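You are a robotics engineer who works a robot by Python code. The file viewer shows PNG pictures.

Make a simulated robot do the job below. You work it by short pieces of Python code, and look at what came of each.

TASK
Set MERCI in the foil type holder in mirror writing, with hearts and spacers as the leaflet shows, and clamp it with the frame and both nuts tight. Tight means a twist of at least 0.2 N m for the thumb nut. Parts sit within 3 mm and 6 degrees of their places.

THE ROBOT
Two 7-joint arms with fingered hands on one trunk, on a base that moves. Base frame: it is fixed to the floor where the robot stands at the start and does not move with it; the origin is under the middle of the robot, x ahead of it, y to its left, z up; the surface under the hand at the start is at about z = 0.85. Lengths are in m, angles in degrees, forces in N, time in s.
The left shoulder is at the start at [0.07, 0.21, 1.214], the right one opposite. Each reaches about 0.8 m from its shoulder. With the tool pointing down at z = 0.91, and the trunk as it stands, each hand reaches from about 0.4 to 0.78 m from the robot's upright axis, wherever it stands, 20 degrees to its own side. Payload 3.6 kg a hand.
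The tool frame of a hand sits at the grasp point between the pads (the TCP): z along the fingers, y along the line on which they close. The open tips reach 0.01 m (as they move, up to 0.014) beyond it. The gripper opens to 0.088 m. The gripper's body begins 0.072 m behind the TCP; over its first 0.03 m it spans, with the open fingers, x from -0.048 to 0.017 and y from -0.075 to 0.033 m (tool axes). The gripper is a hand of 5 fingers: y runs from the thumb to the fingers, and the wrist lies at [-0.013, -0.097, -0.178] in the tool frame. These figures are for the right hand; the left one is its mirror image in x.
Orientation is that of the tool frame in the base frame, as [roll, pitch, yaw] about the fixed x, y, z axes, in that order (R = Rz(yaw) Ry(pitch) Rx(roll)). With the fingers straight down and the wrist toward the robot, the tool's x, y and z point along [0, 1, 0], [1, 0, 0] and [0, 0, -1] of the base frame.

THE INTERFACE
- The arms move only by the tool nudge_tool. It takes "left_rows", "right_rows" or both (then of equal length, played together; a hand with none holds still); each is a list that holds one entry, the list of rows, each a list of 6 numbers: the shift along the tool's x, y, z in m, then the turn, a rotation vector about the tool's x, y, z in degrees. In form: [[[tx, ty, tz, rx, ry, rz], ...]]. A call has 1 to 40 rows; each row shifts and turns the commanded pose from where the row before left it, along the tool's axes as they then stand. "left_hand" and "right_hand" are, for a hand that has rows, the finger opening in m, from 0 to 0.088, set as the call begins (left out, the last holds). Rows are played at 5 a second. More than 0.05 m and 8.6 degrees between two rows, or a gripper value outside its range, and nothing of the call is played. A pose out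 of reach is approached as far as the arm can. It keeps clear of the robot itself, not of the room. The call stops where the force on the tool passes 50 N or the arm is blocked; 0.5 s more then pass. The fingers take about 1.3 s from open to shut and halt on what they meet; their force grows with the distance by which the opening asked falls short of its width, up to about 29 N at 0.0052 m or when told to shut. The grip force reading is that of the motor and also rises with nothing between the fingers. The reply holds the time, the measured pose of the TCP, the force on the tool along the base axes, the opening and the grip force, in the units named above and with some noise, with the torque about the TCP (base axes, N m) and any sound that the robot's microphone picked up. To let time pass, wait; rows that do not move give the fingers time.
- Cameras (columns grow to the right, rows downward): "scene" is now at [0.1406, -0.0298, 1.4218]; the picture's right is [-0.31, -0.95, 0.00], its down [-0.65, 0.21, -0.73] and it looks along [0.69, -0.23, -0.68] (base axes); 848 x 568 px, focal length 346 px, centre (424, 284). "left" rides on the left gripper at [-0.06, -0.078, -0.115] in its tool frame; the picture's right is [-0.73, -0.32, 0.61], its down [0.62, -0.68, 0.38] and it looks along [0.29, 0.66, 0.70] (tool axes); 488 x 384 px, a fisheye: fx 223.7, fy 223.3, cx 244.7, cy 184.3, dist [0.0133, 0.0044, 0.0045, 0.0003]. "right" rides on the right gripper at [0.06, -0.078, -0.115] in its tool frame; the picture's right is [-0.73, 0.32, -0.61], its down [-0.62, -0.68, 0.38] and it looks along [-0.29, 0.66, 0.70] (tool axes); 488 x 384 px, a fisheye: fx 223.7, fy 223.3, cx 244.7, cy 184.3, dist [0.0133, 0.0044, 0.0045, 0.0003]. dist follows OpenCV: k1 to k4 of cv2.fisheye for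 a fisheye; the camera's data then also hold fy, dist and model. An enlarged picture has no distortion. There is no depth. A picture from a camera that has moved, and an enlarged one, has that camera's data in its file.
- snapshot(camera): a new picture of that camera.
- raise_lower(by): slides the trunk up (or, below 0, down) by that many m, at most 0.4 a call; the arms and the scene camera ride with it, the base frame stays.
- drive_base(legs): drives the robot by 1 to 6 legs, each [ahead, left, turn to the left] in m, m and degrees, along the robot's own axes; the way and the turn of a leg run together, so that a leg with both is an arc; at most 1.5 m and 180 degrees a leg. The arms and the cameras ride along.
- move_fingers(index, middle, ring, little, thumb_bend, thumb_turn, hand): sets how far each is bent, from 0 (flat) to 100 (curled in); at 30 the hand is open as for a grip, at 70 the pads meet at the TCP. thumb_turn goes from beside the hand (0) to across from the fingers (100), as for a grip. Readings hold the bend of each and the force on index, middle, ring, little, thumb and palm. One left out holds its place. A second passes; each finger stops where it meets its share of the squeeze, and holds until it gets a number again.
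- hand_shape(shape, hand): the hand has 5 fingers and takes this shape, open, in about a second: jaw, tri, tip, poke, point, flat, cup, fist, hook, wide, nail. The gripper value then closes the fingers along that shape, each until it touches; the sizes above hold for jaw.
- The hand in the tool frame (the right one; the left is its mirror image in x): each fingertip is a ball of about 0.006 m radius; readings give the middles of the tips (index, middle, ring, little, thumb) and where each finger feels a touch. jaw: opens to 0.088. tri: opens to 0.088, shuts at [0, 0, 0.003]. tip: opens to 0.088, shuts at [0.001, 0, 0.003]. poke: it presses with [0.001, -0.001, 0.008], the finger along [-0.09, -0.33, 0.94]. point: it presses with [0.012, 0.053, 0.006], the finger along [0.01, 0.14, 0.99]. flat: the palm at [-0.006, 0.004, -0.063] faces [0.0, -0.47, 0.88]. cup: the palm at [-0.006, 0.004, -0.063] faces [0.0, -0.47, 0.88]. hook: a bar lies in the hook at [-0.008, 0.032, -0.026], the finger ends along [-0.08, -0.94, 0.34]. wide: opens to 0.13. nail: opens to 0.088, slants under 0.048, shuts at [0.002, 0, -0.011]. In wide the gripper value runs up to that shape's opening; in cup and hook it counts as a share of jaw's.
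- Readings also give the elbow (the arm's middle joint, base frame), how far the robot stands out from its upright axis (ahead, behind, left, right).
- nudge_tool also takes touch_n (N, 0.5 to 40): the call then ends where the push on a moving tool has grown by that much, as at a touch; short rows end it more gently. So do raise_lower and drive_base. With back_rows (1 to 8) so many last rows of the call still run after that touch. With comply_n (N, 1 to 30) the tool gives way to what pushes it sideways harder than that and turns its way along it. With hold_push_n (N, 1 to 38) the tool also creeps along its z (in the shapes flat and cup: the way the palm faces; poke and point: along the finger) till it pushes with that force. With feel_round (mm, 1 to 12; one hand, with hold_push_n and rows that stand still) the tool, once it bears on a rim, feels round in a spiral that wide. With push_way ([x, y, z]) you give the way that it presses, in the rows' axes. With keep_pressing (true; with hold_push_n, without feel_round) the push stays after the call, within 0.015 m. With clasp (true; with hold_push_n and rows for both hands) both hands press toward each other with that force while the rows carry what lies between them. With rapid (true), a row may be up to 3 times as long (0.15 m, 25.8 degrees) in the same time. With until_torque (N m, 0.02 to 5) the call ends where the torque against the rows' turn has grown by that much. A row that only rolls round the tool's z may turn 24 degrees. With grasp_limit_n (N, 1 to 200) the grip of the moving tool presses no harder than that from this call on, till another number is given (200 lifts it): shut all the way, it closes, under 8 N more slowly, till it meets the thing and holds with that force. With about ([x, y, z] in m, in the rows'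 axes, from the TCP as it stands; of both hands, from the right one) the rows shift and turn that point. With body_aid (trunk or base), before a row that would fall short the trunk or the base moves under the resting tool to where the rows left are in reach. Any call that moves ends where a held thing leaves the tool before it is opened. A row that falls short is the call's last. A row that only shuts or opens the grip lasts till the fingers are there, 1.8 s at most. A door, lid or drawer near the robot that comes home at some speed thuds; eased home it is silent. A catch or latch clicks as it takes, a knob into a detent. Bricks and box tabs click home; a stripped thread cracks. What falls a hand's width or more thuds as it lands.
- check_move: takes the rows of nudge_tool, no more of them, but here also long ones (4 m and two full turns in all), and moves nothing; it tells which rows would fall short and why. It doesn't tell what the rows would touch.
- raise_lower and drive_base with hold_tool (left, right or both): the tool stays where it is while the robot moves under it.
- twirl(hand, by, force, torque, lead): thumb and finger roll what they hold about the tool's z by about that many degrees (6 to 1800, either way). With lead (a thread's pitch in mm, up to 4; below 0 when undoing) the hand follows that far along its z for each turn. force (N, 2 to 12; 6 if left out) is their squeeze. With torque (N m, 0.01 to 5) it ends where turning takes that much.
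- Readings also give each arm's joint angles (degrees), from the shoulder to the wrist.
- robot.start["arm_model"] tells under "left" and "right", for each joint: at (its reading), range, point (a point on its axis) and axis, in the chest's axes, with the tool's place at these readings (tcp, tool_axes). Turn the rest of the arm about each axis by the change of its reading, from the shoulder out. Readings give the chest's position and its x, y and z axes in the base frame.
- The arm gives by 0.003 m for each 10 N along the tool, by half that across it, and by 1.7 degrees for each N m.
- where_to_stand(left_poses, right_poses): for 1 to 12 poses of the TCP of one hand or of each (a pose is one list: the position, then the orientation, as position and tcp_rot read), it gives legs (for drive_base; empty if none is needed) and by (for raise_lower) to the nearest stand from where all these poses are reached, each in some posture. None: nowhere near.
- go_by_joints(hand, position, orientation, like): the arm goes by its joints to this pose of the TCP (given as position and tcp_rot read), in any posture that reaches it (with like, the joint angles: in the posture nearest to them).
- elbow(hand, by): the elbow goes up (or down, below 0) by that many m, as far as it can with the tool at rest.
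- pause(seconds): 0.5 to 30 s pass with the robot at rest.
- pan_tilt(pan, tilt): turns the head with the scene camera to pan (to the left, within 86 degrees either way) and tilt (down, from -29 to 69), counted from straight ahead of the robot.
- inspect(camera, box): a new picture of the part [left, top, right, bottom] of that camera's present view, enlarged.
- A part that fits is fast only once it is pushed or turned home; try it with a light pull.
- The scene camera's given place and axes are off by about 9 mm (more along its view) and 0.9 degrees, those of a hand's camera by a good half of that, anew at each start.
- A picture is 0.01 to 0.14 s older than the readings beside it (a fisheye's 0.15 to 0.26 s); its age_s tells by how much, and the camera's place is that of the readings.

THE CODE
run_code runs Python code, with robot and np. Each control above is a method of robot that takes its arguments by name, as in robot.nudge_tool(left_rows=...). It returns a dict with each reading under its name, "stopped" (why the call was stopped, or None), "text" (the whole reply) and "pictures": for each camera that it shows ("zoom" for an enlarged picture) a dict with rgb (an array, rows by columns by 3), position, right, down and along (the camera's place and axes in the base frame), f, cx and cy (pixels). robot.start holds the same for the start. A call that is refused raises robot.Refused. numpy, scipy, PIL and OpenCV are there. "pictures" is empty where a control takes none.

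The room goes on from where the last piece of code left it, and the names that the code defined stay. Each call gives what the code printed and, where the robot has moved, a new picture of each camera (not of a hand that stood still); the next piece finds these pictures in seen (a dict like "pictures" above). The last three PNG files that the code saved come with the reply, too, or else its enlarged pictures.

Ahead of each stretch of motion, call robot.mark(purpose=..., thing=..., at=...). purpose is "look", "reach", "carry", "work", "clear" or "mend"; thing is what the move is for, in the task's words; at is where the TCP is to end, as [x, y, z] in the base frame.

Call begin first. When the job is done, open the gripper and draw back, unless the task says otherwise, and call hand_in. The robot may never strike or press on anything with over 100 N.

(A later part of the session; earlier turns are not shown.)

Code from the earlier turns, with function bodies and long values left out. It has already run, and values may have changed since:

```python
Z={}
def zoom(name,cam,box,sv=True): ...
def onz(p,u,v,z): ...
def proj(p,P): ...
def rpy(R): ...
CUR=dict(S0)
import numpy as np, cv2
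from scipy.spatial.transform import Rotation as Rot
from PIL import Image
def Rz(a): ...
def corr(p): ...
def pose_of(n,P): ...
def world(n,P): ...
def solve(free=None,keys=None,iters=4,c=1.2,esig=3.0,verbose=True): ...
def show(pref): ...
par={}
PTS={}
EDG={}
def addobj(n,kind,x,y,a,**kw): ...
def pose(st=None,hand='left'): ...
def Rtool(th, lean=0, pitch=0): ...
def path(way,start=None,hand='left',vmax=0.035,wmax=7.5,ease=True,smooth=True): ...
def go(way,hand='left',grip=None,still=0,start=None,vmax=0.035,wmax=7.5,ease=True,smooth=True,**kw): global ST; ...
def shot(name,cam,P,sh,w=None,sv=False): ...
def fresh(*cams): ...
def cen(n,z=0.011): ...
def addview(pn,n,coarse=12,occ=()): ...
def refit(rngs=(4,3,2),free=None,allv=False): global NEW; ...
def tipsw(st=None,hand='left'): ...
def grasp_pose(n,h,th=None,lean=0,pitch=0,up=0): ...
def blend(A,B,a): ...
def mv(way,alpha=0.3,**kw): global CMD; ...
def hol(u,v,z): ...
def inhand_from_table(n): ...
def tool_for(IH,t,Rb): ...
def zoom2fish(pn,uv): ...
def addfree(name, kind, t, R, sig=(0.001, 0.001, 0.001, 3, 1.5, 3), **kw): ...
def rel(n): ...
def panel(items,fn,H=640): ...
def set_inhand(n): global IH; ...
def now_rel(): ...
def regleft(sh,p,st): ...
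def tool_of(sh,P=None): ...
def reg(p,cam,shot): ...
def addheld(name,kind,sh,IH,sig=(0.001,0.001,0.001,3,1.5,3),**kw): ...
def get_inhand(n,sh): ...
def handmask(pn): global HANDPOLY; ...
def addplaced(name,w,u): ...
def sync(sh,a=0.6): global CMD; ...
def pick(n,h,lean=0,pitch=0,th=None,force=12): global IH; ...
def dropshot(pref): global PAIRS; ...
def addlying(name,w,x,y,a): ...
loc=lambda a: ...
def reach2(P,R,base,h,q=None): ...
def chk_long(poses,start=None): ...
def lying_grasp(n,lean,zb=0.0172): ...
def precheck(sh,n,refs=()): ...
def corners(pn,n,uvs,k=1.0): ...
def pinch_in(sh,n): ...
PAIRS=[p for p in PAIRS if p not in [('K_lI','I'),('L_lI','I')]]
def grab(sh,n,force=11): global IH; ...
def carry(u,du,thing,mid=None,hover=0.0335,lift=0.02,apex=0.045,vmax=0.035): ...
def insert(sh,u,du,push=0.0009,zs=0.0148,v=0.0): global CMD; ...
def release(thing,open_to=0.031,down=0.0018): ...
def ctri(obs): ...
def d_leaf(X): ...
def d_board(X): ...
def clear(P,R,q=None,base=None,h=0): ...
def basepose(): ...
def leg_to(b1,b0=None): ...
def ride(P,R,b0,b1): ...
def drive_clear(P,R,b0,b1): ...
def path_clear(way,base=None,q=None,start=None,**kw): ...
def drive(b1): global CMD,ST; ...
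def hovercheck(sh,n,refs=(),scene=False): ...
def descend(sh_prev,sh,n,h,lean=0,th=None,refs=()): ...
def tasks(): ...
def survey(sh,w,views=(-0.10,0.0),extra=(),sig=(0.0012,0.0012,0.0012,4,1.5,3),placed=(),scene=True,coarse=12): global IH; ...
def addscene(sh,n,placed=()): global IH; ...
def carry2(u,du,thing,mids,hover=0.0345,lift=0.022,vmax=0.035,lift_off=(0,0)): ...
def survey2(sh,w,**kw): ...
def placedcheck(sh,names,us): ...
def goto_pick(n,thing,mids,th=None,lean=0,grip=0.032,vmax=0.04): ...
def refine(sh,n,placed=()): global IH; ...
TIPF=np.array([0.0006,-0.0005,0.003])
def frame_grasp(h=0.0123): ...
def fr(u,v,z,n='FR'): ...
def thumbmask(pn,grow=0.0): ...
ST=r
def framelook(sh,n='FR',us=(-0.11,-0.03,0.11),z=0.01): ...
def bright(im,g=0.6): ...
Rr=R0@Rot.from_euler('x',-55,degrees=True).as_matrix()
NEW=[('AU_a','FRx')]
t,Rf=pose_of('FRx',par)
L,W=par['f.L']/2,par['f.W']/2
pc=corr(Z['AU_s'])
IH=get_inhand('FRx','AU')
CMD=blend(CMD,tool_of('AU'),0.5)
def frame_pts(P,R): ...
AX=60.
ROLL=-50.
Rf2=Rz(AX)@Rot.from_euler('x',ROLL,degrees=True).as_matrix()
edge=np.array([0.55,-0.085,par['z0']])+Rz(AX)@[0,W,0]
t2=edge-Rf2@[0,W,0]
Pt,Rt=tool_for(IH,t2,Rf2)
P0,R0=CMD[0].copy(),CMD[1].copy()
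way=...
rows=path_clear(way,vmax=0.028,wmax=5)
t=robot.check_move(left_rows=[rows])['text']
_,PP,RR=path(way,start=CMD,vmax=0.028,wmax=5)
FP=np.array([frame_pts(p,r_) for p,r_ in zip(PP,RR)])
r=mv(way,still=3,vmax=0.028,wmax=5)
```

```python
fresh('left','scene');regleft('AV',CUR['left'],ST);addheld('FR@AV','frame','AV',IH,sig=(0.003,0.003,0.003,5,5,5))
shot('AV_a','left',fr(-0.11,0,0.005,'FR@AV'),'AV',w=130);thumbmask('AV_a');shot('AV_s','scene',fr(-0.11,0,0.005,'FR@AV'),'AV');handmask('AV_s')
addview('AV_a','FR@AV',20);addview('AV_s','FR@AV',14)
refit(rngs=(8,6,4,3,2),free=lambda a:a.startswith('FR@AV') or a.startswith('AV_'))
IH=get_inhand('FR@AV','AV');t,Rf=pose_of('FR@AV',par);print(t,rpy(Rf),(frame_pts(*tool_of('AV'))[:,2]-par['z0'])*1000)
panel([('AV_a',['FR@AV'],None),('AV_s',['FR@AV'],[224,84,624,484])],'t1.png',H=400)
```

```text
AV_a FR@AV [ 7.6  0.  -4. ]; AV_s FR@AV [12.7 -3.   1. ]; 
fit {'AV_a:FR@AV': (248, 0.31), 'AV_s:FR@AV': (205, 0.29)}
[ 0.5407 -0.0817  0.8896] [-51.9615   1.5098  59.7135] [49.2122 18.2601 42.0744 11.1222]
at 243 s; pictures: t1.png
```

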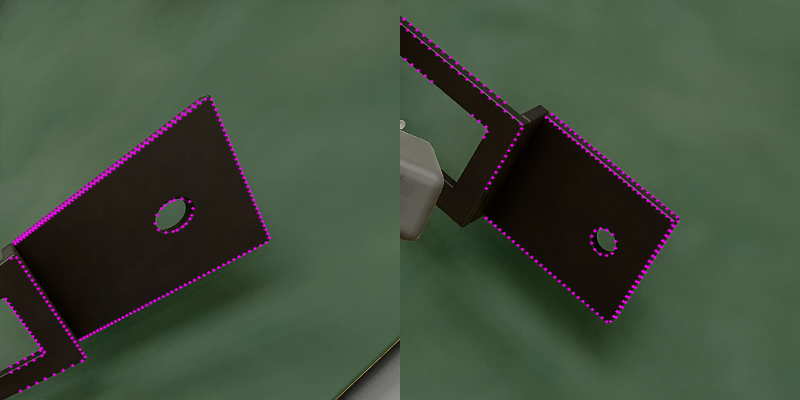

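```python
CMD=tool_of('AV')
Pt,Rt=tool_for(IH,t2+[0,0,0.002],Rf2)
r=mv([(Pt,Rt,0.003)],touch_n=4,alpha=0.1)
side=Rz(AX)@np.array([0,-1.,0])
Pe=np.r_[(edge+side*W)[:2],par['z0']+0.0155]
r=mv([(Pe,Rtool(AX-90),0.0065)],grip=0.082,still=3,alpha=0.2);print(r['left_fingertips'])
fresh('left','scene')
```

```text
t 244.3 pos [ 0.525  -0.07    0.8708] rot [-172.5, -9.7, 75.3] F [0.8, -0.1, -0.2] T [-0.01, 0.01, 0.01] gap 0.0054 grip 14.3 ff [7.3, 7.9, 2.7, 0.1, 9.8, 0.1] stopped None
   tips [-0.0068, 0.0049, 0.0027] [0.0001, -0.0074, 0.0023] q [83.7, 43.6, -128.0, 127.5, 26.7, -73.9, 100.8] chest [0.1129, -0.1604, 1.2573]
   | left_touch: [[-0.0071, 0.017, -0.0357], [0.0082, 0.0027, -0.0015], [0.0228, 0.0187, -0.0271], -, [-0.0003, -0.0058, -0.0029]]
   | left joints allow a turn about the tool's z of: [50.0, -80.0]
   err mm [-0.5025 -0.395   1.4971] deg [-0.1039 -0.4202 -0.3796]
t 246.4 pos [ 0.55   -0.0855  0.8758] rot [179.9, -0.2, 59.7] F [-0.2, -0.7, 0.3] T [-0.03, 0.03, -0.03] gap 0.0809 grip 0.0 ff [0.0, 0.0, 0.0, 0.0, 0.0, 0.0] stopped None
   tips [-0.0071, 0.0473, 0.0028] [0.0005, -0.0474, 0.0025] q [79.7, 54.6, -123.2, 125.5, 14.3, -51.5, 87.6] chest [0.1138, -0.161, 1.2584]
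   | left_mean force: [0.25, -0.25, 0.44]
   | right_mean force: [-0.05, -0.17, -0.01]
   | left joints allow a turn about the tool's z of: [40.0, -30.0]
   err mm [ 0.     -0.5     0.8321] deg [ 0.1227 -0.1869 -0.3002]
[[-0.0071, 0.0473, 0.0028], [0.0077, 0.0474, 0.0026], [0.0209, -0.0063, -0.0469], [0.0309, -0.0065, -0.0514], [0.0005, -0.0474, 0.0025]]
at 246 s; pictures: scene, left
```

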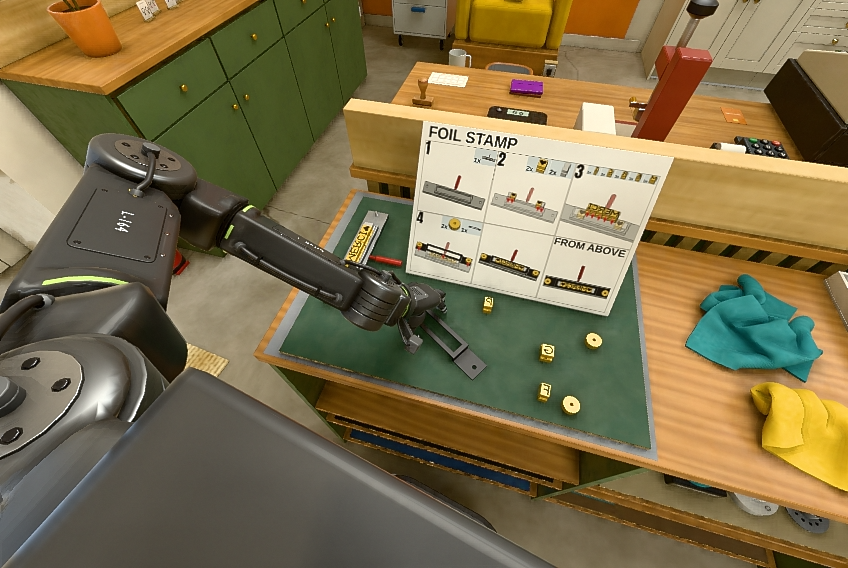

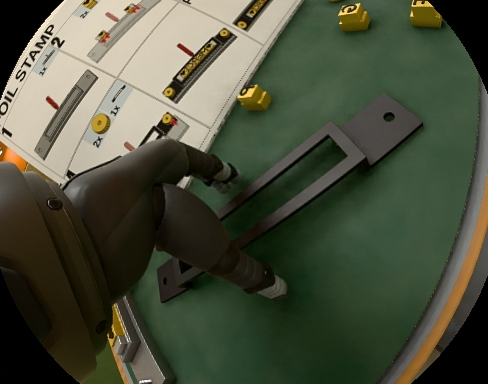

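```python
addobj('FR2','frame',0.55,-0.085,60)
pns=framelook('AW','FR2');shot('AW_s','scene',fr(-0.10,0,0.005,'FR2'),'AW');handmask('AW_s')
addview('AW_s','FR2',16);addview(pns[0],'FR2',26);addview(pns[2],'FR2',20)
for m in ['P','G']: shot('AW_l'+m,'left',cen(m),'AW');addview('AW_l'+m,m,12)
loc=lambda a:a.startswith('AW_') or a.startswith('FR2')
refit(rngs=(8,6,4,3),free=loc);NEW=[(p,'FR2') for p in pns]+[('AW_s','FR2')];PAIRS.append((pns[1],'FR2'));refit(rngs=(4,3,2),free=loc);show(['FR2','AW_l'])
def tips_in(sh,n):
    P,R=tool_of(sh);t,Rf=pose_of(n,par);x=((P+np.array(ST['left_fingertips'])[[0,1,4]]@R.T-t)@Rf*1000).round(1);print('tips in frame (u,v,z)',x.tolist(),'tcp',((P-t)@Rf*1000).round(2),'tool-read',((P-pose()[0])*1000).round(2));return x
tips_in('AW','FR2')
panel([(p,['FR2'],None) for p in pns],'t1.png',H=400)
```

```text
AW_s FR2 [7.4 6.  0. ]; AW_ln FR2 [  7.5  13.  -11. ]; AW_lf FR2 [  4.2   7.  -17. ]; AW_lP P [13.5  7.  -4. ]; AW_lG G [13.7  7.  -6. ]; 
fit {'AW_s:FR2': (213, 0.94), 'AW_ln:FR2': (264, 0.83), 'AW_lf:FR2': (92, 0.57), 'AW_lP:P': (124, 0.36), 'AW_lG:G': (128, 0.33)}

fit {'AW_ln:FR2': (242, 0.62), 'AW_lm:FR2': (18, 0.38), 'AW_lf:FR2': (84, 0.51), 'AW_s:FR2': (202, 0.75)}
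FR2.x=552.02(0.24)  FR2.y=-87.74(0.16)  FR2.a=58.77(0.09)  AW_left.t0=-0.98(0.23)  AW_left.r0=-0.06(0.05)  AW_left.t1=0.37(0.21)  AW_left.r1=-0.08(0.05)  AW_left.t2=1.05(0.17)  AW_left.r2=0.02(0.04)
tips in frame (u,v,z) [[-4.5, -44.5, 13.7], [10.3, -44.4, 13.9], [1.3, 50.3, 13.8]] tcp [ 1.69  2.88 16.42] tool-read [0.43 0.7  0.09]
at 246 s; pictures: t1.png
```

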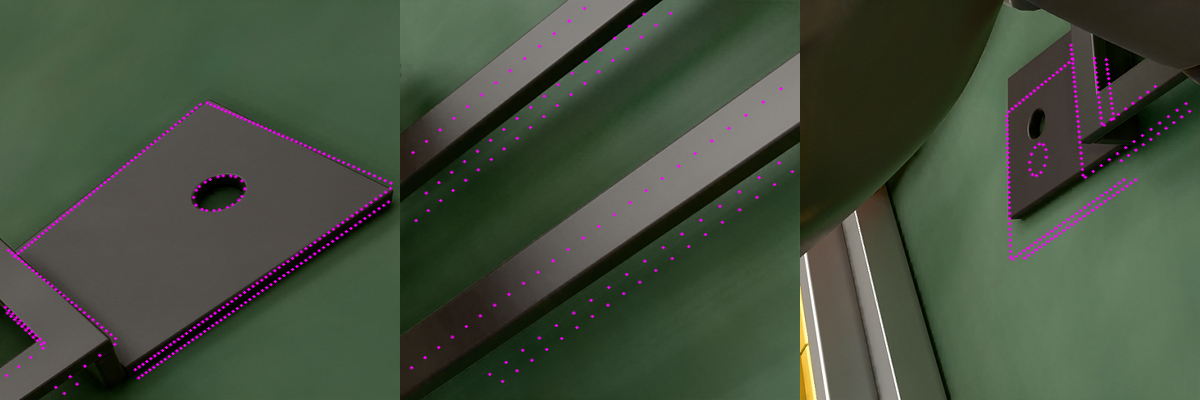

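```python
k=488/400
for p in pns+['AW_s']: EDG.pop((p,'FR2'),None)
PTS[(pns[2],'FR2')]=dict(hf=(237*k,123*k),tfl=(212*k,216*k),tfr=(208*k,79*k));PTS[(pns[0],'FR2')]=dict(hn=(219*k,193*k),tnr=(209*k,99*k),tnl=(391*k,188*k))
NEW=[(p,'FR2') for p in pns]+[('AW_s','FR2')];refit(rngs=(6,4,3,2),free=loc);show(['FR2','AW_l']);tips_in('AW','FR2')
panel([(p,['FR2'],None) for p in pns],'t1.png',H=400)
```

```text
fit {'AW_ln:FR2': (282, 0.4), 'AW_lm:FR2': (115, 0.27), 'AW_lf:FR2': (147, 0.15), 'AW_s:FR2': (323, 0.28)}
FR2.x=556.23(0.19)  FR2.y=-90.31(0.13)  FR2.a=56.50(0.06)  AW_left.t0=-1.05(0.22)  AW_left.r0=-0.07(0.05)  AW_left.t1=0.42(0.21)  AW_left.r1=-0.08(0.05)  AW_left.t2=0.89(0.16)  AW_left.r2=0.01(0.04)
tips in frame (u,v,z) [[-2.9, -39.6, 13.8], [11.9, -38.9, 14.0], [-0.8, 55.4, 14.0]] tcp [ 1.42  8.02 16.54] tool-read [0.32 0.79 0.2 ]
at 246 s; pictures: t1.png
```

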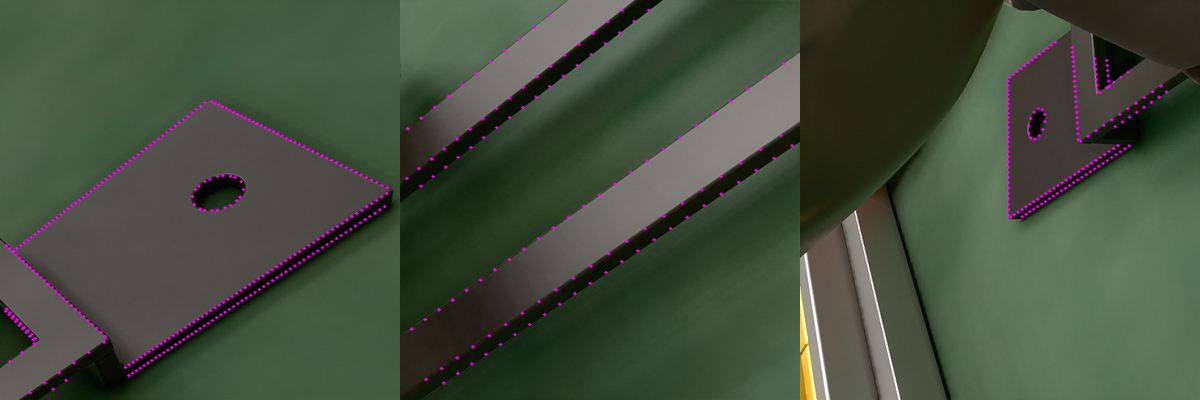

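```python
import inspect as _i
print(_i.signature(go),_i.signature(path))
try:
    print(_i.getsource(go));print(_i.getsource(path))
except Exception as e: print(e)
fresh('left','scene')
Image.fromarray(CUR['scene']['rgb']).save('s.png')
Image.fromarray(cv2.resize(CUR['left']['rgb'],None,fx=2,fy=2,interpolation=cv2.INTER_CUBIC)).save('l.png')
x=tips_in('AW','FR2')
print({k:round(v,5) for k,v in par.items() if k.startswith(('FR2.','N1.','N2.','HO.','fr','ho','nut'))})
```

```text
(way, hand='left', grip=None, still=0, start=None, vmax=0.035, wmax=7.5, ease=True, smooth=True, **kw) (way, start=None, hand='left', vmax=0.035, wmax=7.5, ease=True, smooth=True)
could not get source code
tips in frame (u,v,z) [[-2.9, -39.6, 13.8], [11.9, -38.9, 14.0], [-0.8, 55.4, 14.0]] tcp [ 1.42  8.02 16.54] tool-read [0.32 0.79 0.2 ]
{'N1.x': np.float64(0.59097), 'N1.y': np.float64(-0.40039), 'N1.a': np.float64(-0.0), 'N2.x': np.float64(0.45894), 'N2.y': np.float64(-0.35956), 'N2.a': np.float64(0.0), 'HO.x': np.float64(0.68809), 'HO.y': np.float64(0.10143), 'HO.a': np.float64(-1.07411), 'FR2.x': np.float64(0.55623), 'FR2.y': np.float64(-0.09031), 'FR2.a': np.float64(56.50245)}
at 246 s; pictures: s.png, l.png
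```

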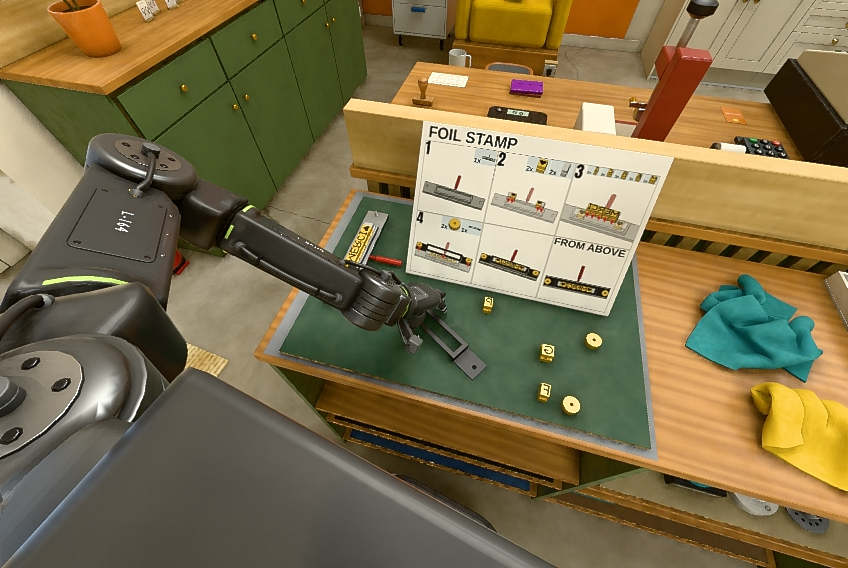

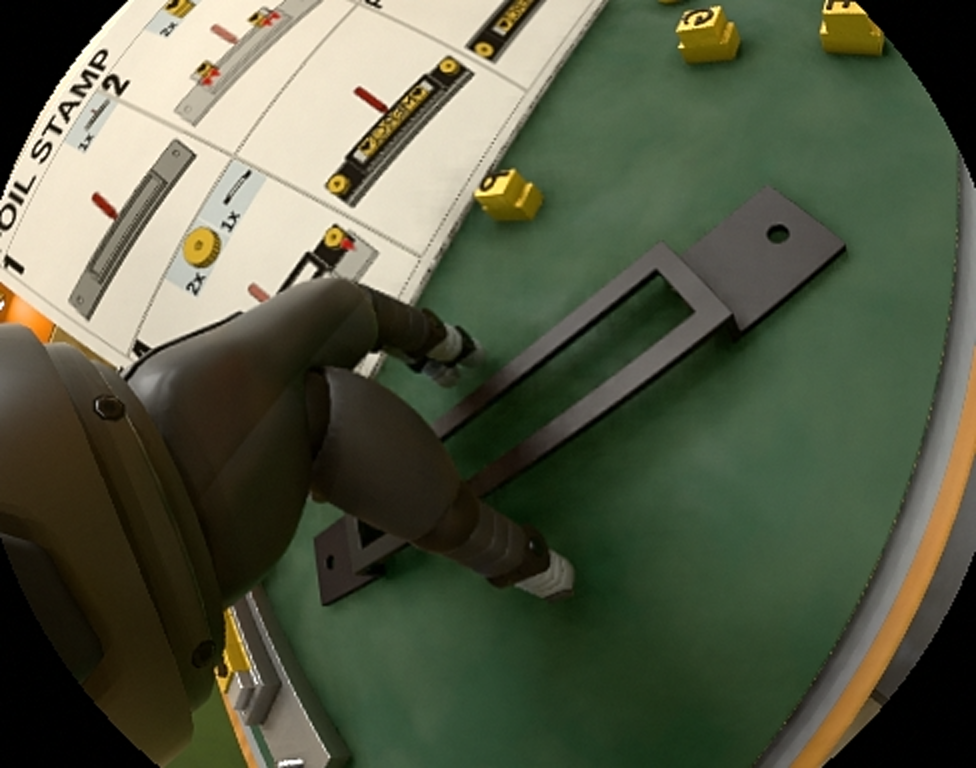

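```python
sync('AW',0.9)
R=Rtool(par['FR2.a']-90);P=cen('FR2',0.0142)-R@TIPF
print(P,rpy(R),CMD[0])
robot.mark(purpose='reach',thing='frame',at=P.round(4).tolist())
r=mv([(P,R,0.004)],grip=0.050,still=3)
pns=framelook('AX','FR2')
for pn in pns: addview(pn,'FR2',10)
refit(rngs=(5,3,2),free=lambda a:a.startswith('AX_') or a.startswith('FR2.'))
show(['FR2.']);x=tips_in('AX','FR2')
panel([(pn,['FR2'],None) for pn in pns],'t1.png',H=500)
```

```text
[ 0.5563 -0.0911  0.8767] [180.       0.      56.5025] [ 0.5503 -0.0847  0.8759]
t 247.8 pos [ 0.5552 -0.091   0.8763] rot [180.0, 0.0, 56.6] F [-0.2, -0.3, -0.5] T [0.0, 0.0, 0.0] gap 0.0503 grip 0.0 ff [0.0, 0.1, 0.0, 0.0, 0.1, 0.0] stopped None
   tips [-0.0075, 0.0307, 0.004] [-0.0002, -0.032, 0.0028] q [80.7, 53.7, -123.6, 123.8, 15.8, -48.1, 84.7] chest [0.1138, -0.161, 1.2584]
   | left_mean force: [0.41, -0.13, 0.42]
   | right_mean force: [-0.15, -0.11, 0.23]
   | left joints allow a turn about the tool's z of: [40.0, -90.0]
   err mm [-1.1123  0.0896 -0.3679] deg [-0.     -0.      0.0975]
AX_ln FR2 [12.2  3.  -2. ]; AX_lm FR2 [14.1 -3.   1. ]; AX_lf FR2 [12.8  0.  -2. ]; 
fit {'AX_ln:FR2': (283, 0.29), 'AX_lm:FR2': (108, 0.28), 'AX_lf:FR2': (205, 0.16)}
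FR2.x=556.23(0.05)  FR2.y=-90.32(0.05)  FR2.a=56.50(0.03)
tips in frame (u,v,z) [[-8.2, -30.7, 12.9], [7.0, -31.1, 13.6], [-1.1, 32.0, 14.0]] tcp [-0.8   0.04 16.84] tool-read [0.55 0.03 0.01]
at 248 s; pictures: scene, left, t1.png
```

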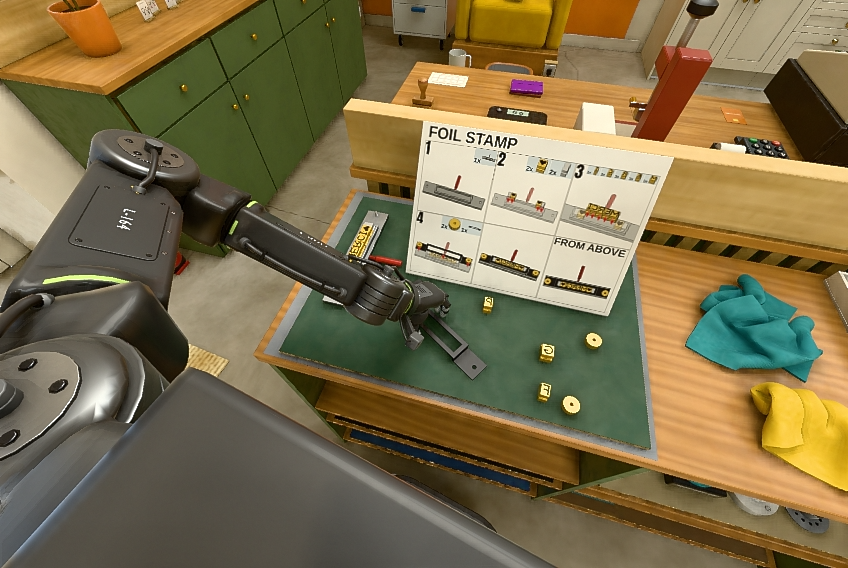

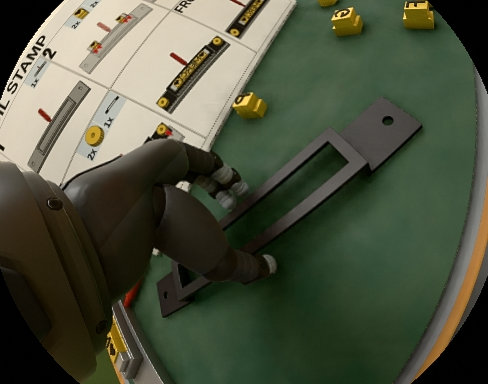

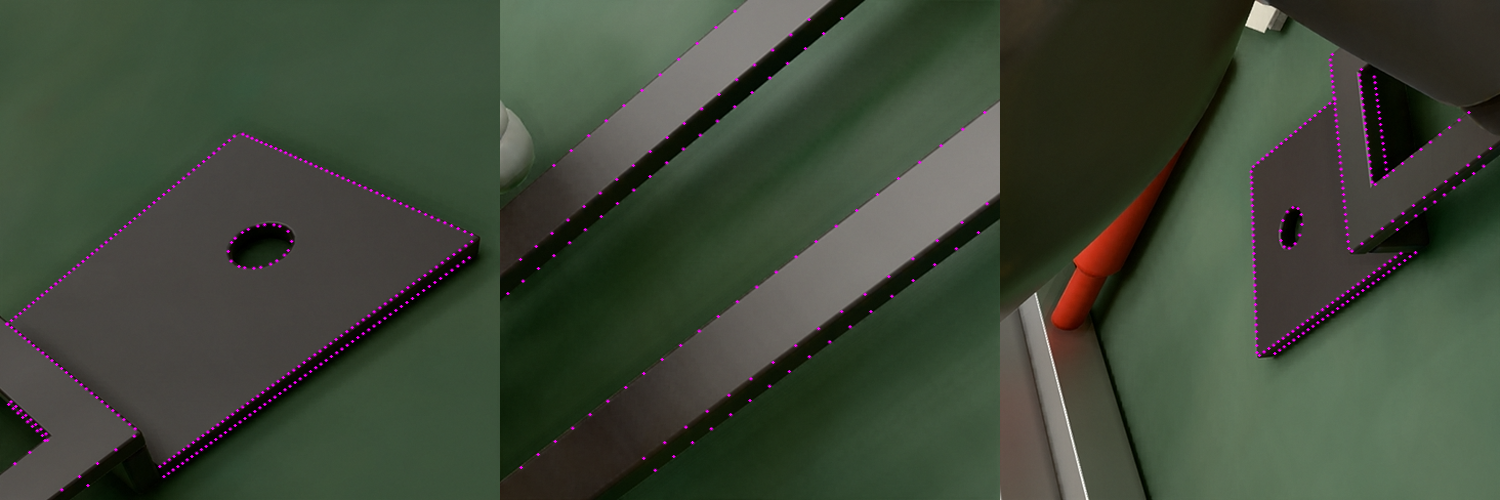

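```python
im=Z['AX_lm']['rgb'].astype(float)
g=(np.clip(im/110,0,1)**0.55*255).astype(np.uint8)
print(im.shape)
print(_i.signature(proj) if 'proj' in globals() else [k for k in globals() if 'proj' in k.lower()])
Image.fromarray(cv2.resize(g,None,fx=1.5,fy=1.5,interpolation=cv2.INTER_CUBIC)).save('t2.png')
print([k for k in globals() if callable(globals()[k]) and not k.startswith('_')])
print({k:round(v*1000,2) for k,v in par.items() if '_' not in k and not k[0].isupper()})
```

```text
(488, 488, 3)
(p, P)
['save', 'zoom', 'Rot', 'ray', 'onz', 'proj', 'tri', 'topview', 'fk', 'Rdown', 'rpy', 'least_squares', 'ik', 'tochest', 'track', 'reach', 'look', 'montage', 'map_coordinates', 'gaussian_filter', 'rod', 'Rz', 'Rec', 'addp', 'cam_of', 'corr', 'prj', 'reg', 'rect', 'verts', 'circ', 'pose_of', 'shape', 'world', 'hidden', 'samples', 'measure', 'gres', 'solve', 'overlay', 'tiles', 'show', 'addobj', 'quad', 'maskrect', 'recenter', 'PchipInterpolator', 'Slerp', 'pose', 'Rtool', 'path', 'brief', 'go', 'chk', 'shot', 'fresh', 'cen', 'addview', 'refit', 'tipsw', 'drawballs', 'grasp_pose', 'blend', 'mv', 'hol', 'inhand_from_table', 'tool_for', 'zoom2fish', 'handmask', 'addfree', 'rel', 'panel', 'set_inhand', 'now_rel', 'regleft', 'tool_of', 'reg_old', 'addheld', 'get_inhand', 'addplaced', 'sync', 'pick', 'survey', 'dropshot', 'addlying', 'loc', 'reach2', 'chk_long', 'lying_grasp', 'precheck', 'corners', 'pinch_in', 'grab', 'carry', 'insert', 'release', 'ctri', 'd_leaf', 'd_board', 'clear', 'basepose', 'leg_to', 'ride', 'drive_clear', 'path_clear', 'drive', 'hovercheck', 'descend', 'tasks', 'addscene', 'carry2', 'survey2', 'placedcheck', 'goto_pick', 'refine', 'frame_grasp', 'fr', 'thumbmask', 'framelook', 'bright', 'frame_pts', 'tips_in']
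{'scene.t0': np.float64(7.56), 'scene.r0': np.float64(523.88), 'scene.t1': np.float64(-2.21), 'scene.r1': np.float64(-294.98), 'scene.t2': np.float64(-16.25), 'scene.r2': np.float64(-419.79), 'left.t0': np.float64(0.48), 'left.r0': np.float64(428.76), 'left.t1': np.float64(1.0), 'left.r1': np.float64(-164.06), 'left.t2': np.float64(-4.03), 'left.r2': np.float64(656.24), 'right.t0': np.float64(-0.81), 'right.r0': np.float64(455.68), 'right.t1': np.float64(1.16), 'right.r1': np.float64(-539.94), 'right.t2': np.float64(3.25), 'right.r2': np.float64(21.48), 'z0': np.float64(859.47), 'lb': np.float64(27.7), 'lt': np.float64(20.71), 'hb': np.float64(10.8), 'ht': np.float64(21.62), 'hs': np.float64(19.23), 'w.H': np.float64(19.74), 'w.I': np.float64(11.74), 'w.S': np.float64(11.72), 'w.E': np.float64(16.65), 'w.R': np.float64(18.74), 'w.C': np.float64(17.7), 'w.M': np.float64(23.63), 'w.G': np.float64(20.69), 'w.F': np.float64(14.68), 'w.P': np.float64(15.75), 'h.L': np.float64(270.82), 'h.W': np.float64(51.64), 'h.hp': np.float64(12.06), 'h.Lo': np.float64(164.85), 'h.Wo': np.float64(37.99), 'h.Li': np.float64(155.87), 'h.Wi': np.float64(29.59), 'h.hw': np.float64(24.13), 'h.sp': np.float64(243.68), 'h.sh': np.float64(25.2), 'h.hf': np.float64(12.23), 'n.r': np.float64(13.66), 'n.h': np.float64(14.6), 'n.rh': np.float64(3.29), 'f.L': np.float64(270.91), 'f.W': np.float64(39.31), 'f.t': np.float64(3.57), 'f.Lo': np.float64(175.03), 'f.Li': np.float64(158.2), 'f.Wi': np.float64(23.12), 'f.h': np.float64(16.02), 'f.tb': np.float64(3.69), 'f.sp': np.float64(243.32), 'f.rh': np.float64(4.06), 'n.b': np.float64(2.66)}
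at 248 s; pictures: t2.png
```

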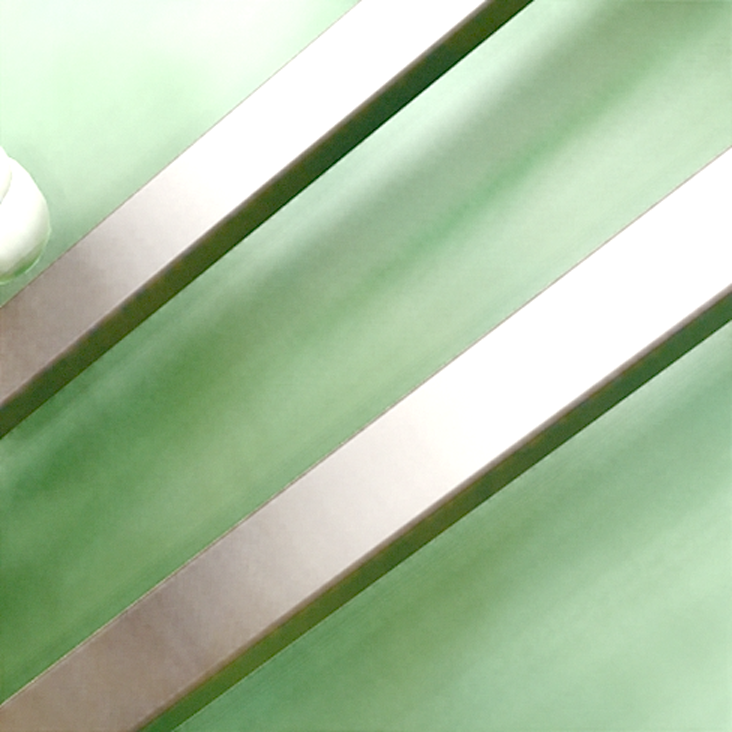

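```python
robot.mark(purpose='reach',thing='frame',at=CMD[0].round(4).tolist())
r=mv([(CMD[0]+[0,0,0.0003],None)],grip=0.0,still=6,grasp_limit_n=7)
print(ST['left_finger forces'],ST['left_fingertips'],ST['left_bend']);print(r['text'][-1500:])
pns=framelook('AY','FR2')
for pn in pns: addview(pn,'FR2',10)
refit(rngs=(5,3,2),free=lambda a:a.startswith('AY_'))
x=tips_in('AY','FR2')
panel([(pn,['FR2'],None) for pn in pns],'t1.png',H=500)
```

```text
t 250.3 pos [ 0.5554 -0.0911  0.8761] rot [179.9, 0.0, 56.6] F [0.9, -0.7, -0.5] T [0.02, -0.02, -0.02] gap 0.0357 grip 7.6 ff [3.8, 3.7, 0.0, 0.0, 6.3, 0.1] stopped None
   tips [-0.007, 0.0245, 0.0023] [0.0003, -0.0253, 0.0019] q [80.7, 53.7, -123.5, 123.8, 15.8, -48.2, 84.7] chest [0.1141, -0.1612, 1.2583]
   | left_mean force: [0.92, -0.55, 0.28]
   | left_touch: [[-0.0072, 0.0198, 0.0024], [0.0075, 0.0204, 0.0032], -, -, [0.0007, -0.0198, 0.0022]]
   | right_mean force: [0.04, -0.02, 0.05]
   | left joints allow a turn about the tool's z of: [40.0, -90.0]
   err mm [-0.5786 -0.0373 -0.7575] deg [-0.0551 -0.0835  0.0683]
[3.8, 3.7, 0.0, 0.0, 6.3, 0.1] [[-0.007, 0.0245, 0.0023], [0.0066, 0.0238, 0.0028], [0.0209, -0.0049, -0.0541], [0.031, -0.0049, -0.0587], [0.0003, -0.0253, 0.0019]] [54.0, 54.0, 100.0, 100.0, 53.0, 100.0]
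2, -0.02]
left_finger_gap: 0.0357
left_grasp_force: 7.6
left_shape: tri
left_bend: [54.0, 54.0, 100.0, 100.0, 53.0, 100.0]
left_finger forces: [3.8, 3.7, 0.0, 0.0, 6.3, 0.1]
left_fingertips: [[-0.007, 0.0245, 0.0023], [0.0066, 0.0238, 0.0028], [0.0209, -0.0049, -0.0541], [0.031, -0.0049, -0.0587], [0.0003, -0.0253, 0.0019]]
left_touch: [[-0.0072, 0.0198, 0.0024], [0.0075, 0.0204, 0.0032], -, -, [0.0007, -0.0198, 0.0022]]
left_joint angles: [80.7, 53.7, -123.5, 123.8, 15.8, -48.2, 84.7]
left_elbow: [0.4626, 0.2222, 1.211]
right_position: [0.4906, -0.5771, 1.202]
right_tcp_rot: [-179.8, -0.1, 78.2]
right_wrist_force: [-0.5, -0.3, 0.5]
right_mean force: [0.04, -0.02, 0.05]
right_wrist_torque: [-0.01, 0.03, 0.04]
right_finger_gap: 0.0878
right_grasp_force: 0.0
right_shape: jaw
right_bend: [30.0, 30.0, 30.0, 30.0, 30.0, 97.0]
right_finger forces: [0.1, 0.1, 0.1, 0.1, 0.1, 0.1]
right_fingertips: [[0.0053, 0.0493, 0.0023], [-0.0096, 0.0501, 0.0029], [-0.0235, 0.0503, -0.0003], [-0.0363, 0.0481, -0.0171], [0.0002, -0.0498, 0.0008]]
right_joint angles: [-2.3, 112.9, 14.3, 122.4, 91.4, -57.9, 42.7]
right_elbow: [0.1109, -0.6608, 1.3823]
left joints allow a turn about the tool's z of: [40.0, -90.0]
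trunk travel left (down, up): [-0.794, 0.146]
robot x, y, heading: [0.1116, -0.1592, -12.0]
stands out: [0.52, 0.267, 0.515, 0.568]
chest position: [0.1141, -0.1612, 1.2583]
chest axes: [[0.9791, -0.2035, -0.0023], [0.2035, 0.9791, 0.0005], [0.0021, -0.0009, 1.0]]
head pan, tilt: [25.1, 55.1]
AY_ln FR2 [13.1  7.  -2. ]; AY_lm FR2 [13.4 -6.   9. ]; AY_lf FR2 [12.6  0.   0. ]; 
fit {'AY_ln:FR2': (281, 0.29), 'AY_lm:FR2': (110, 0.32), 'AY_lf:FR2': (204, 0.17)}
tips in frame (u,v,z) [[-7.6, -25.2, 14.5], [6.0, -24.4, 14.0], [-0.4, 24.6, 14.8]] tcp [-0.64 -0.66 16.73] tool-read [ 1.02 -0.12  0.1 ]
at 250 s; pictures: scene, left, t1.png
```

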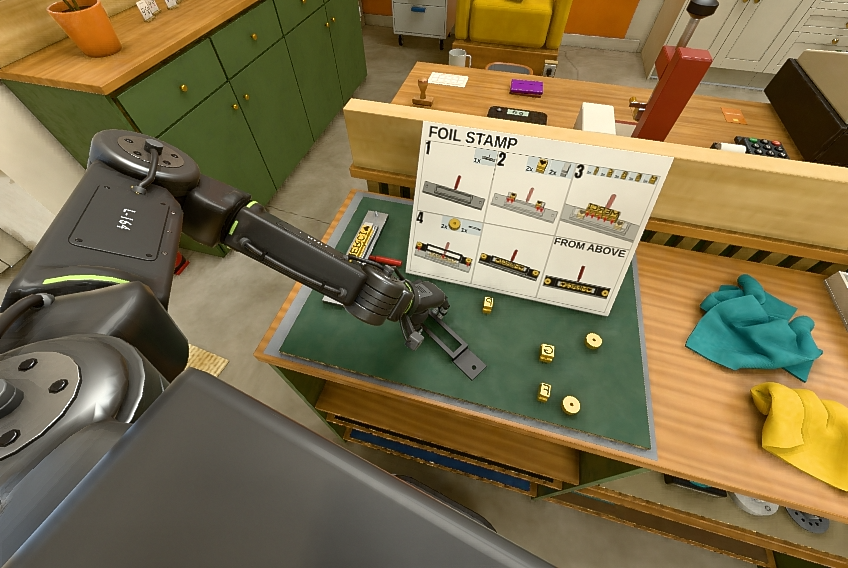

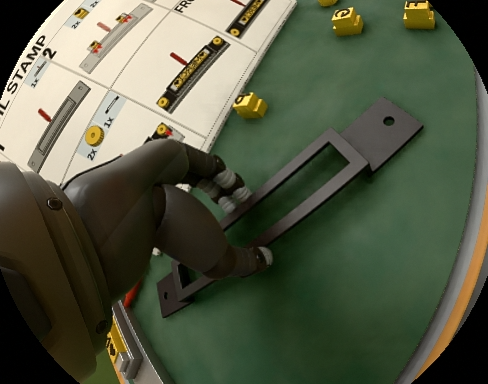

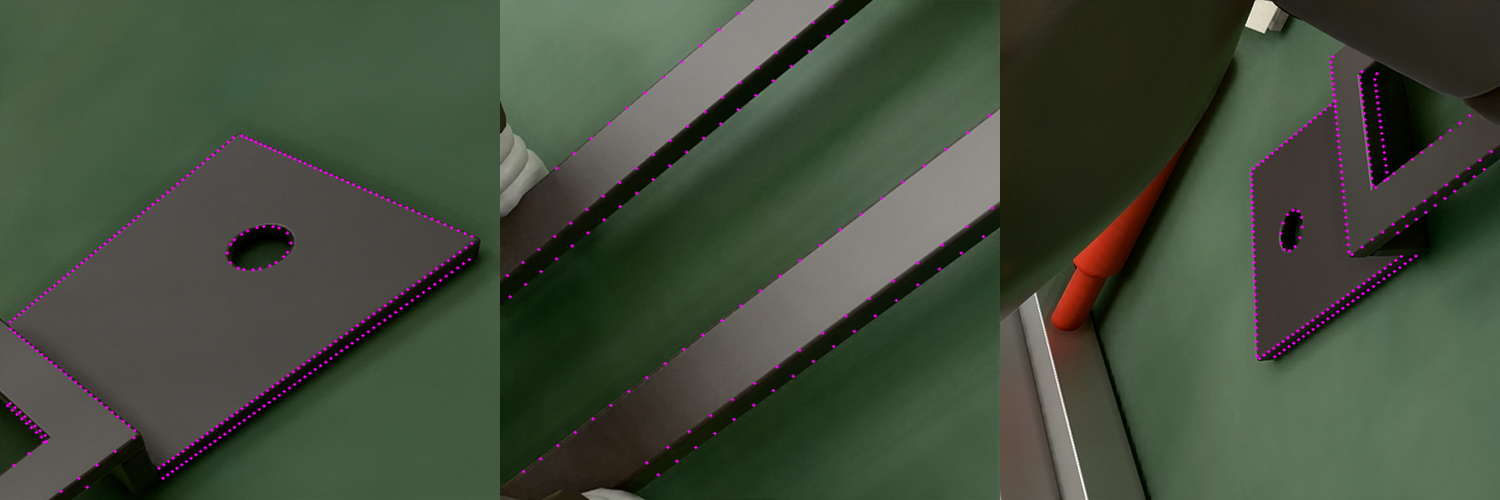

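```python
IH=get_inhand('FR2','AY');print(IH)
sync('AY',0.7)
Pt,Rt=tool_for(IH,hol(0,0,0.012),pose_of('HO',par)[1])
robot.mark(purpose='carry',thing='frame',at=Pt.round(4).tolist())
r=mv([(CMD[0]+[0,0,0.004],None,0.002),(CMD[0]+[0,0,0.02],None,0.006)],still=3)
print(ST['left_finger forces'],ST['left_touch'])
fresh('left','scene');regleft('AZ',CUR['left'],ST)
addheld('FH1','frame','AZ',IH,sig=(0.001,0.001,0.001,4,3,2))
pns=framelook('AZ','FH1')
for pn in pns: addview(pn,'FH1',12)
refit(rngs=(6,4,2),free=lambda a:a.startswith('FH1.'))
show(['FH1.']);x=tips_in('AZ','FH1')
panel([(pn,['FH1'],None) for pn in pns],'t1.png',H=500)
```

```text
(array([ 0.0007, -0.0007,  0.0167]), array([[ 1.    ,  0.0032, -0.0008],
       [ 0.0032, -1.    ,  0.0016],
       [-0.0008, -0.0016, -1.    ]]))
t 252.2 pos [ 0.5546 -0.0924  0.8957] rot [180.0, 0.0, 56.6] F [-0.4, 0.8, -1.9] T [-0.02, -0.01, 0.03] gap 0.0355 grip 6.7 ff [3.7, 3.2, 0.1, 0.1, 6.9, 0.1] stopped None
   tips [-0.0073, 0.023, 0.0029] [0.0003, -0.0253, 0.0019] q [83.6, 55.2, -123.1, 126.6, 19.3, -49.4, 82.6] chest [0.1142, -0.161, 1.2583]
   | left_mean force: [-0.11, 0.09, -2.54]
   | left_touch: [[-0.0065, 0.0182, 0.0033], [0.0071, 0.0186, 0.0039], -, -, [-0.0003, -0.0207, 0.002]]
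   | right_mean force: [-0.28, 0.31, -0.25]
   | left joints allow a turn about the tool's z of: [40.0, -90.0]
   err mm [-1.6384 -1.2272 -0.6276] deg [ 0.0657  0.0442 -0.0412]
[3.7, 3.2, 0.1, 0.1, 6.9, 0.1] [[-0.0065, 0.0182, 0.0033], [0.0071, 0.0186, 0.0039], None, None, [-0.0003, -0.0207, 0.002]]
AZ_ln FH1 [  7.4  -4.  -11. ]; AZ_lm FH1 [  7.9 -12.    7. ]; AZ_lf FH1 [ 6.4 12.   8. ]; 
fit {'AZ_ln:FH1': (161, 0.24), 'AZ_lm:FH1': (37, 1.05), 'AZ_lf:FH1': (150, 0.77)}
FH1.x=0.82(0.27)  FH1.y=1.06(0.15)  FH1.z=-0.05(0.17)  FH1.rx=-2.72(0.34)  FH1.ry=2.58(0.17)  FH1.a=-0.32(0.09)
tips in frame (u,v,z) [[-9.1, -25.4, 12.3], [4.7, -26.1, 13.0], [-2.1, 22.8, 15.9]] tcp [-2.2  -2.52 16.6 ] tool-read [0.84 0.07 0.43]
at 252 s; pictures: scene, left, t1.png
```

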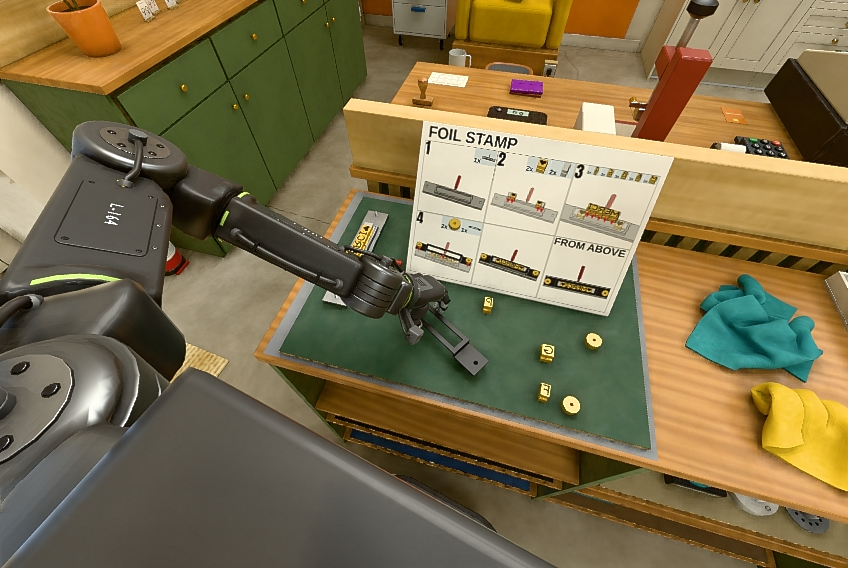

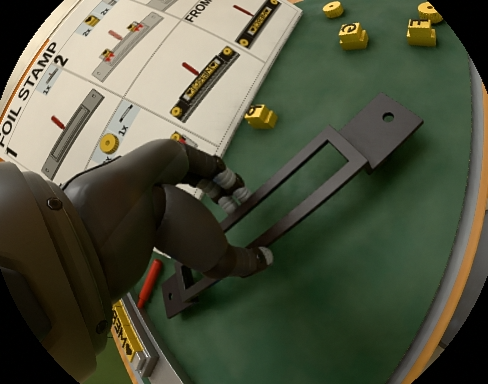

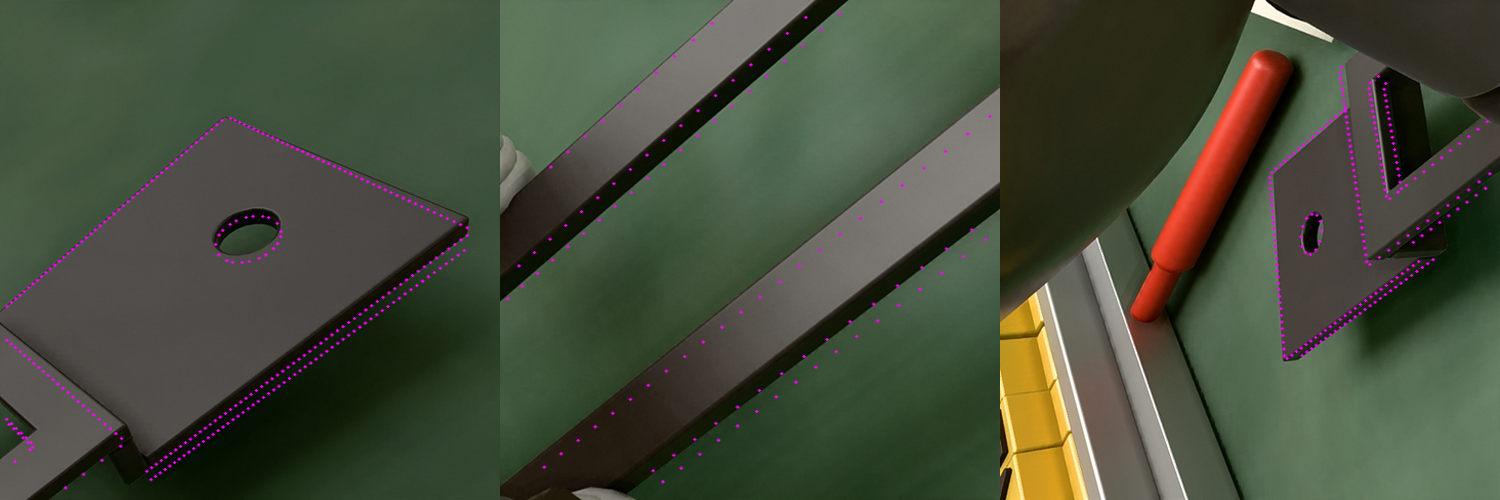

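```python
w=world('FH1',par)
print(type(w),len(w))
for e in w:
    if isinstance(e,dict):
        t,R=pose_of('FH1',par);print({k:((v-t)@R*1000).round(1).tolist() for k,v in e.items()})
```

```text
<class 'tuple'> 2
{'hn': [-121.7, -0.0, 3.6], 'tnl': [-135.5, 19.7, 3.6], 'onl': [-87.5, 19.7, 16.0], 'inl': [-79.1, 11.6, 16.0], 'tnr': [-135.5, -19.7, 3.6], 'onr': [-87.5, -19.7, 16.0], 'inr': [-79.1, -11.6, 16.0], 'hf': [121.7, 0.0, 3.6], 'tfl': [135.5, 19.7, 3.6], 'ofl': [87.5, 19.7, 16.0], 'ifl': [79.1, 11.6, 16.0], 'tfr': [135.5, -19.7, 3.6], 'ofr': [87.5, -19.7, 16.0], 'ifr': [79.1, -11.6, 16.0]}
at 252 s; pictures: none, as the robot has not moved
```

```python
s=488/500
def pp(x,y): return ((x+.5)*s-.5,(y+.5)*s-.5)
PTS[('AZ_ln','FH1')]={'tnr':pp(227,117),'tnl':pp(468,217),'hn':pp(247,232),'onl':pp(122,424)}
PTS[('AZ_lf','FH1')]={'tfr':pp(271,174),'tfl':pp(285,358),'hf':pp(312,234),'ofl':pp(368,256)}
for k in [k for k in EDG if k[0].startswith('AZ_')]: EDG.pop(k)
solve(free=lambda a:a.startswith('FH1.'),keys=[('AZ_ln','FH1'),('AZ_lf','FH1')])
show(['FH1.'])
for k in [('AZ_ln','FH1'),('AZ_lf','FH1')]: PTS.pop(k)
for pn in pns: addview(pn,'FH1',3)
refit(rngs=(4,3,2),free=lambda a:a.startswith('FH1.'))
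show(['FH1.']);x=tips_in('AZ','FH1')
panel([(pn,['FH1'],None) for pn in pns],'t1.png',H=500)
```

```text
Traceback (most recent call last):
  File "code110", line 6, in <module>
    solve(free=lambda a:a.startswith('FH1.'),keys=[('AZ_ln','FH1'),('AZ_lf','FH1')])
    ~~~~~^^^^^^^^^^^^^^^^^^^^^^^^^^^^^^^^^^^^^^^^^^^^^^^^^^^^^^^^^^^^^^^^^^^^^^^^^^^
ValueError: not enough values to unpack (expected 3, got 2)
at 252 s; pictures: none, as the robot has not moved
```

```python
solve(free=lambda a:a.startswith('FH1.'))
show(['FH1.'])
for k in [('AZ_ln','FH1'),('AZ_lf','FH1')]: PTS.pop(k)
for pn in pns: addview(pn,'FH1',3)
refit(rngs=(4,3,2),free=lambda a:a.startswith('FH1.'))
show(['FH1.']);x=tips_in('AZ','FH1')
panel([(pn,['FH1'],None) for pn in pns],'t1.png',H=500)
```

```text
n 50464 median|r| 0.293
FH1.x=-0.57(0.22)  FH1.y=0.31(0.17)  FH1.z=-0.57(0.22)  FH1.rx=0.06(0.50)  FH1.ry=2.14(0.16)  FH1.a=0.13(0.10)
AZ_ln FH1 [13.9  0.   1. ]; AZ_lm FH1 [14.3 -1.   1. ]; AZ_lf FH1 [12.7  0.   1. ]; 
fit {'AZ_ln:FH1': (272, 0.39), 'AZ_lm:FH1': (107, 0.45), 'AZ_lf:FH1': (218, 0.31)}
FH1.x=-0.52(0.09)  FH1.y=0.36(0.09)  FH1.z=-0.58(0.09)  FH1.rx=0.16(0.20)  FH1.ry=2.06(0.07)  FH1.a=0.22(0.05)
tips in frame (u,v,z) [[-8.0, -24.0, 14.2], [5.9, -24.8, 14.8], [-0.4, 24.3, 15.3]] tcp [-0.74 -0.97 17.3 ] tool-read [0.84 0.07 0.43]
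at 252 s; pictures: t1.png
```

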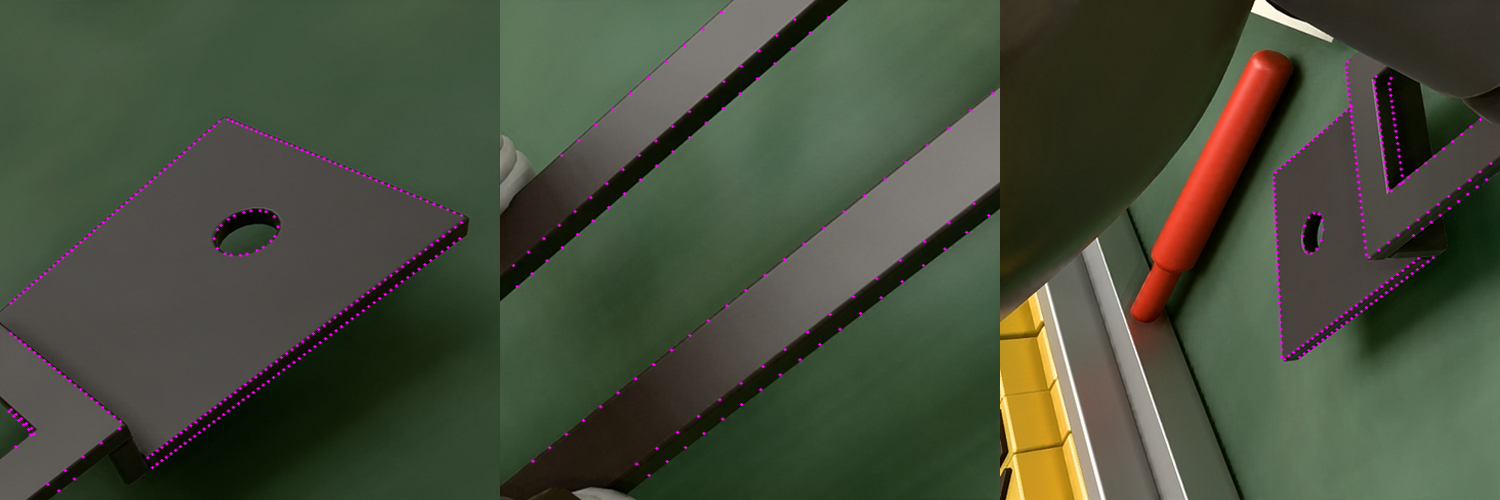

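```python
IH=get_inhand('FH1','AZ');IH_AZ=IH
r=robot.pause(seconds=1.5);ST=r
def heldfit(sh,n,coarse=8,draw=True,sig=(0.001,0.001,0.001,3,3,2)):
    fresh('left','scene');regleft(sh,CUR['left'],ST)
    addheld(n,'frame',sh,IH,sig=sig)
    pns=framelook(sh,n)
    for pn in pns: addview(pn,n,coarse)
    refit(rngs=(5,3,2),free=lambda a:a.startswith(n+'.'))
    show([n+'.']);tips_in(sh,n)
    if draw: panel([(pn,[n],None) for pn in pns],'t1.png',H=500)
    return pns
pns=heldfit('BA','FH2')
print(ST['left_finger forces'],ST['left_touch'],ST['left_mean force'])
```

```text
BA_ln FH2 [13.2  1.   2. ]; BA_lm FH2 [13.8 -3.   4. ]; BA_lf FH2 [12.1 -2.   1. ]; 
fit {'BA_ln:FH2': (272, 0.43), 'BA_lm:FH2': (108, 0.49), 'BA_lf:FH2': (222, 0.3)}
FH2.x=0.05(0.09)  FH2.y=0.02(0.09)  FH2.z=-0.03(0.09)  FH2.rx=-0.02(0.20)  FH2.ry=-0.23(0.07)  FH2.a=-0.00(0.05)
tips in frame (u,v,z) [[-7.9, -24.0, 14.3], [5.9, -24.8, 14.8], [-0.3, 24.3, 15.3]] tcp [-0.72 -0.99 17.33] tool-read [0.84 0.13 0.43]
[3.7, 3.2, 0.1, 0.0, 6.9, 0.0] [[-0.007, 0.0202, 0.003], [0.007, 0.0186, 0.0033], None, None, [-0.0007, -0.021, 0.0023]] [-0.04, 0.12, -2.42]
at 254 s; pictures: scene, t1.png
```

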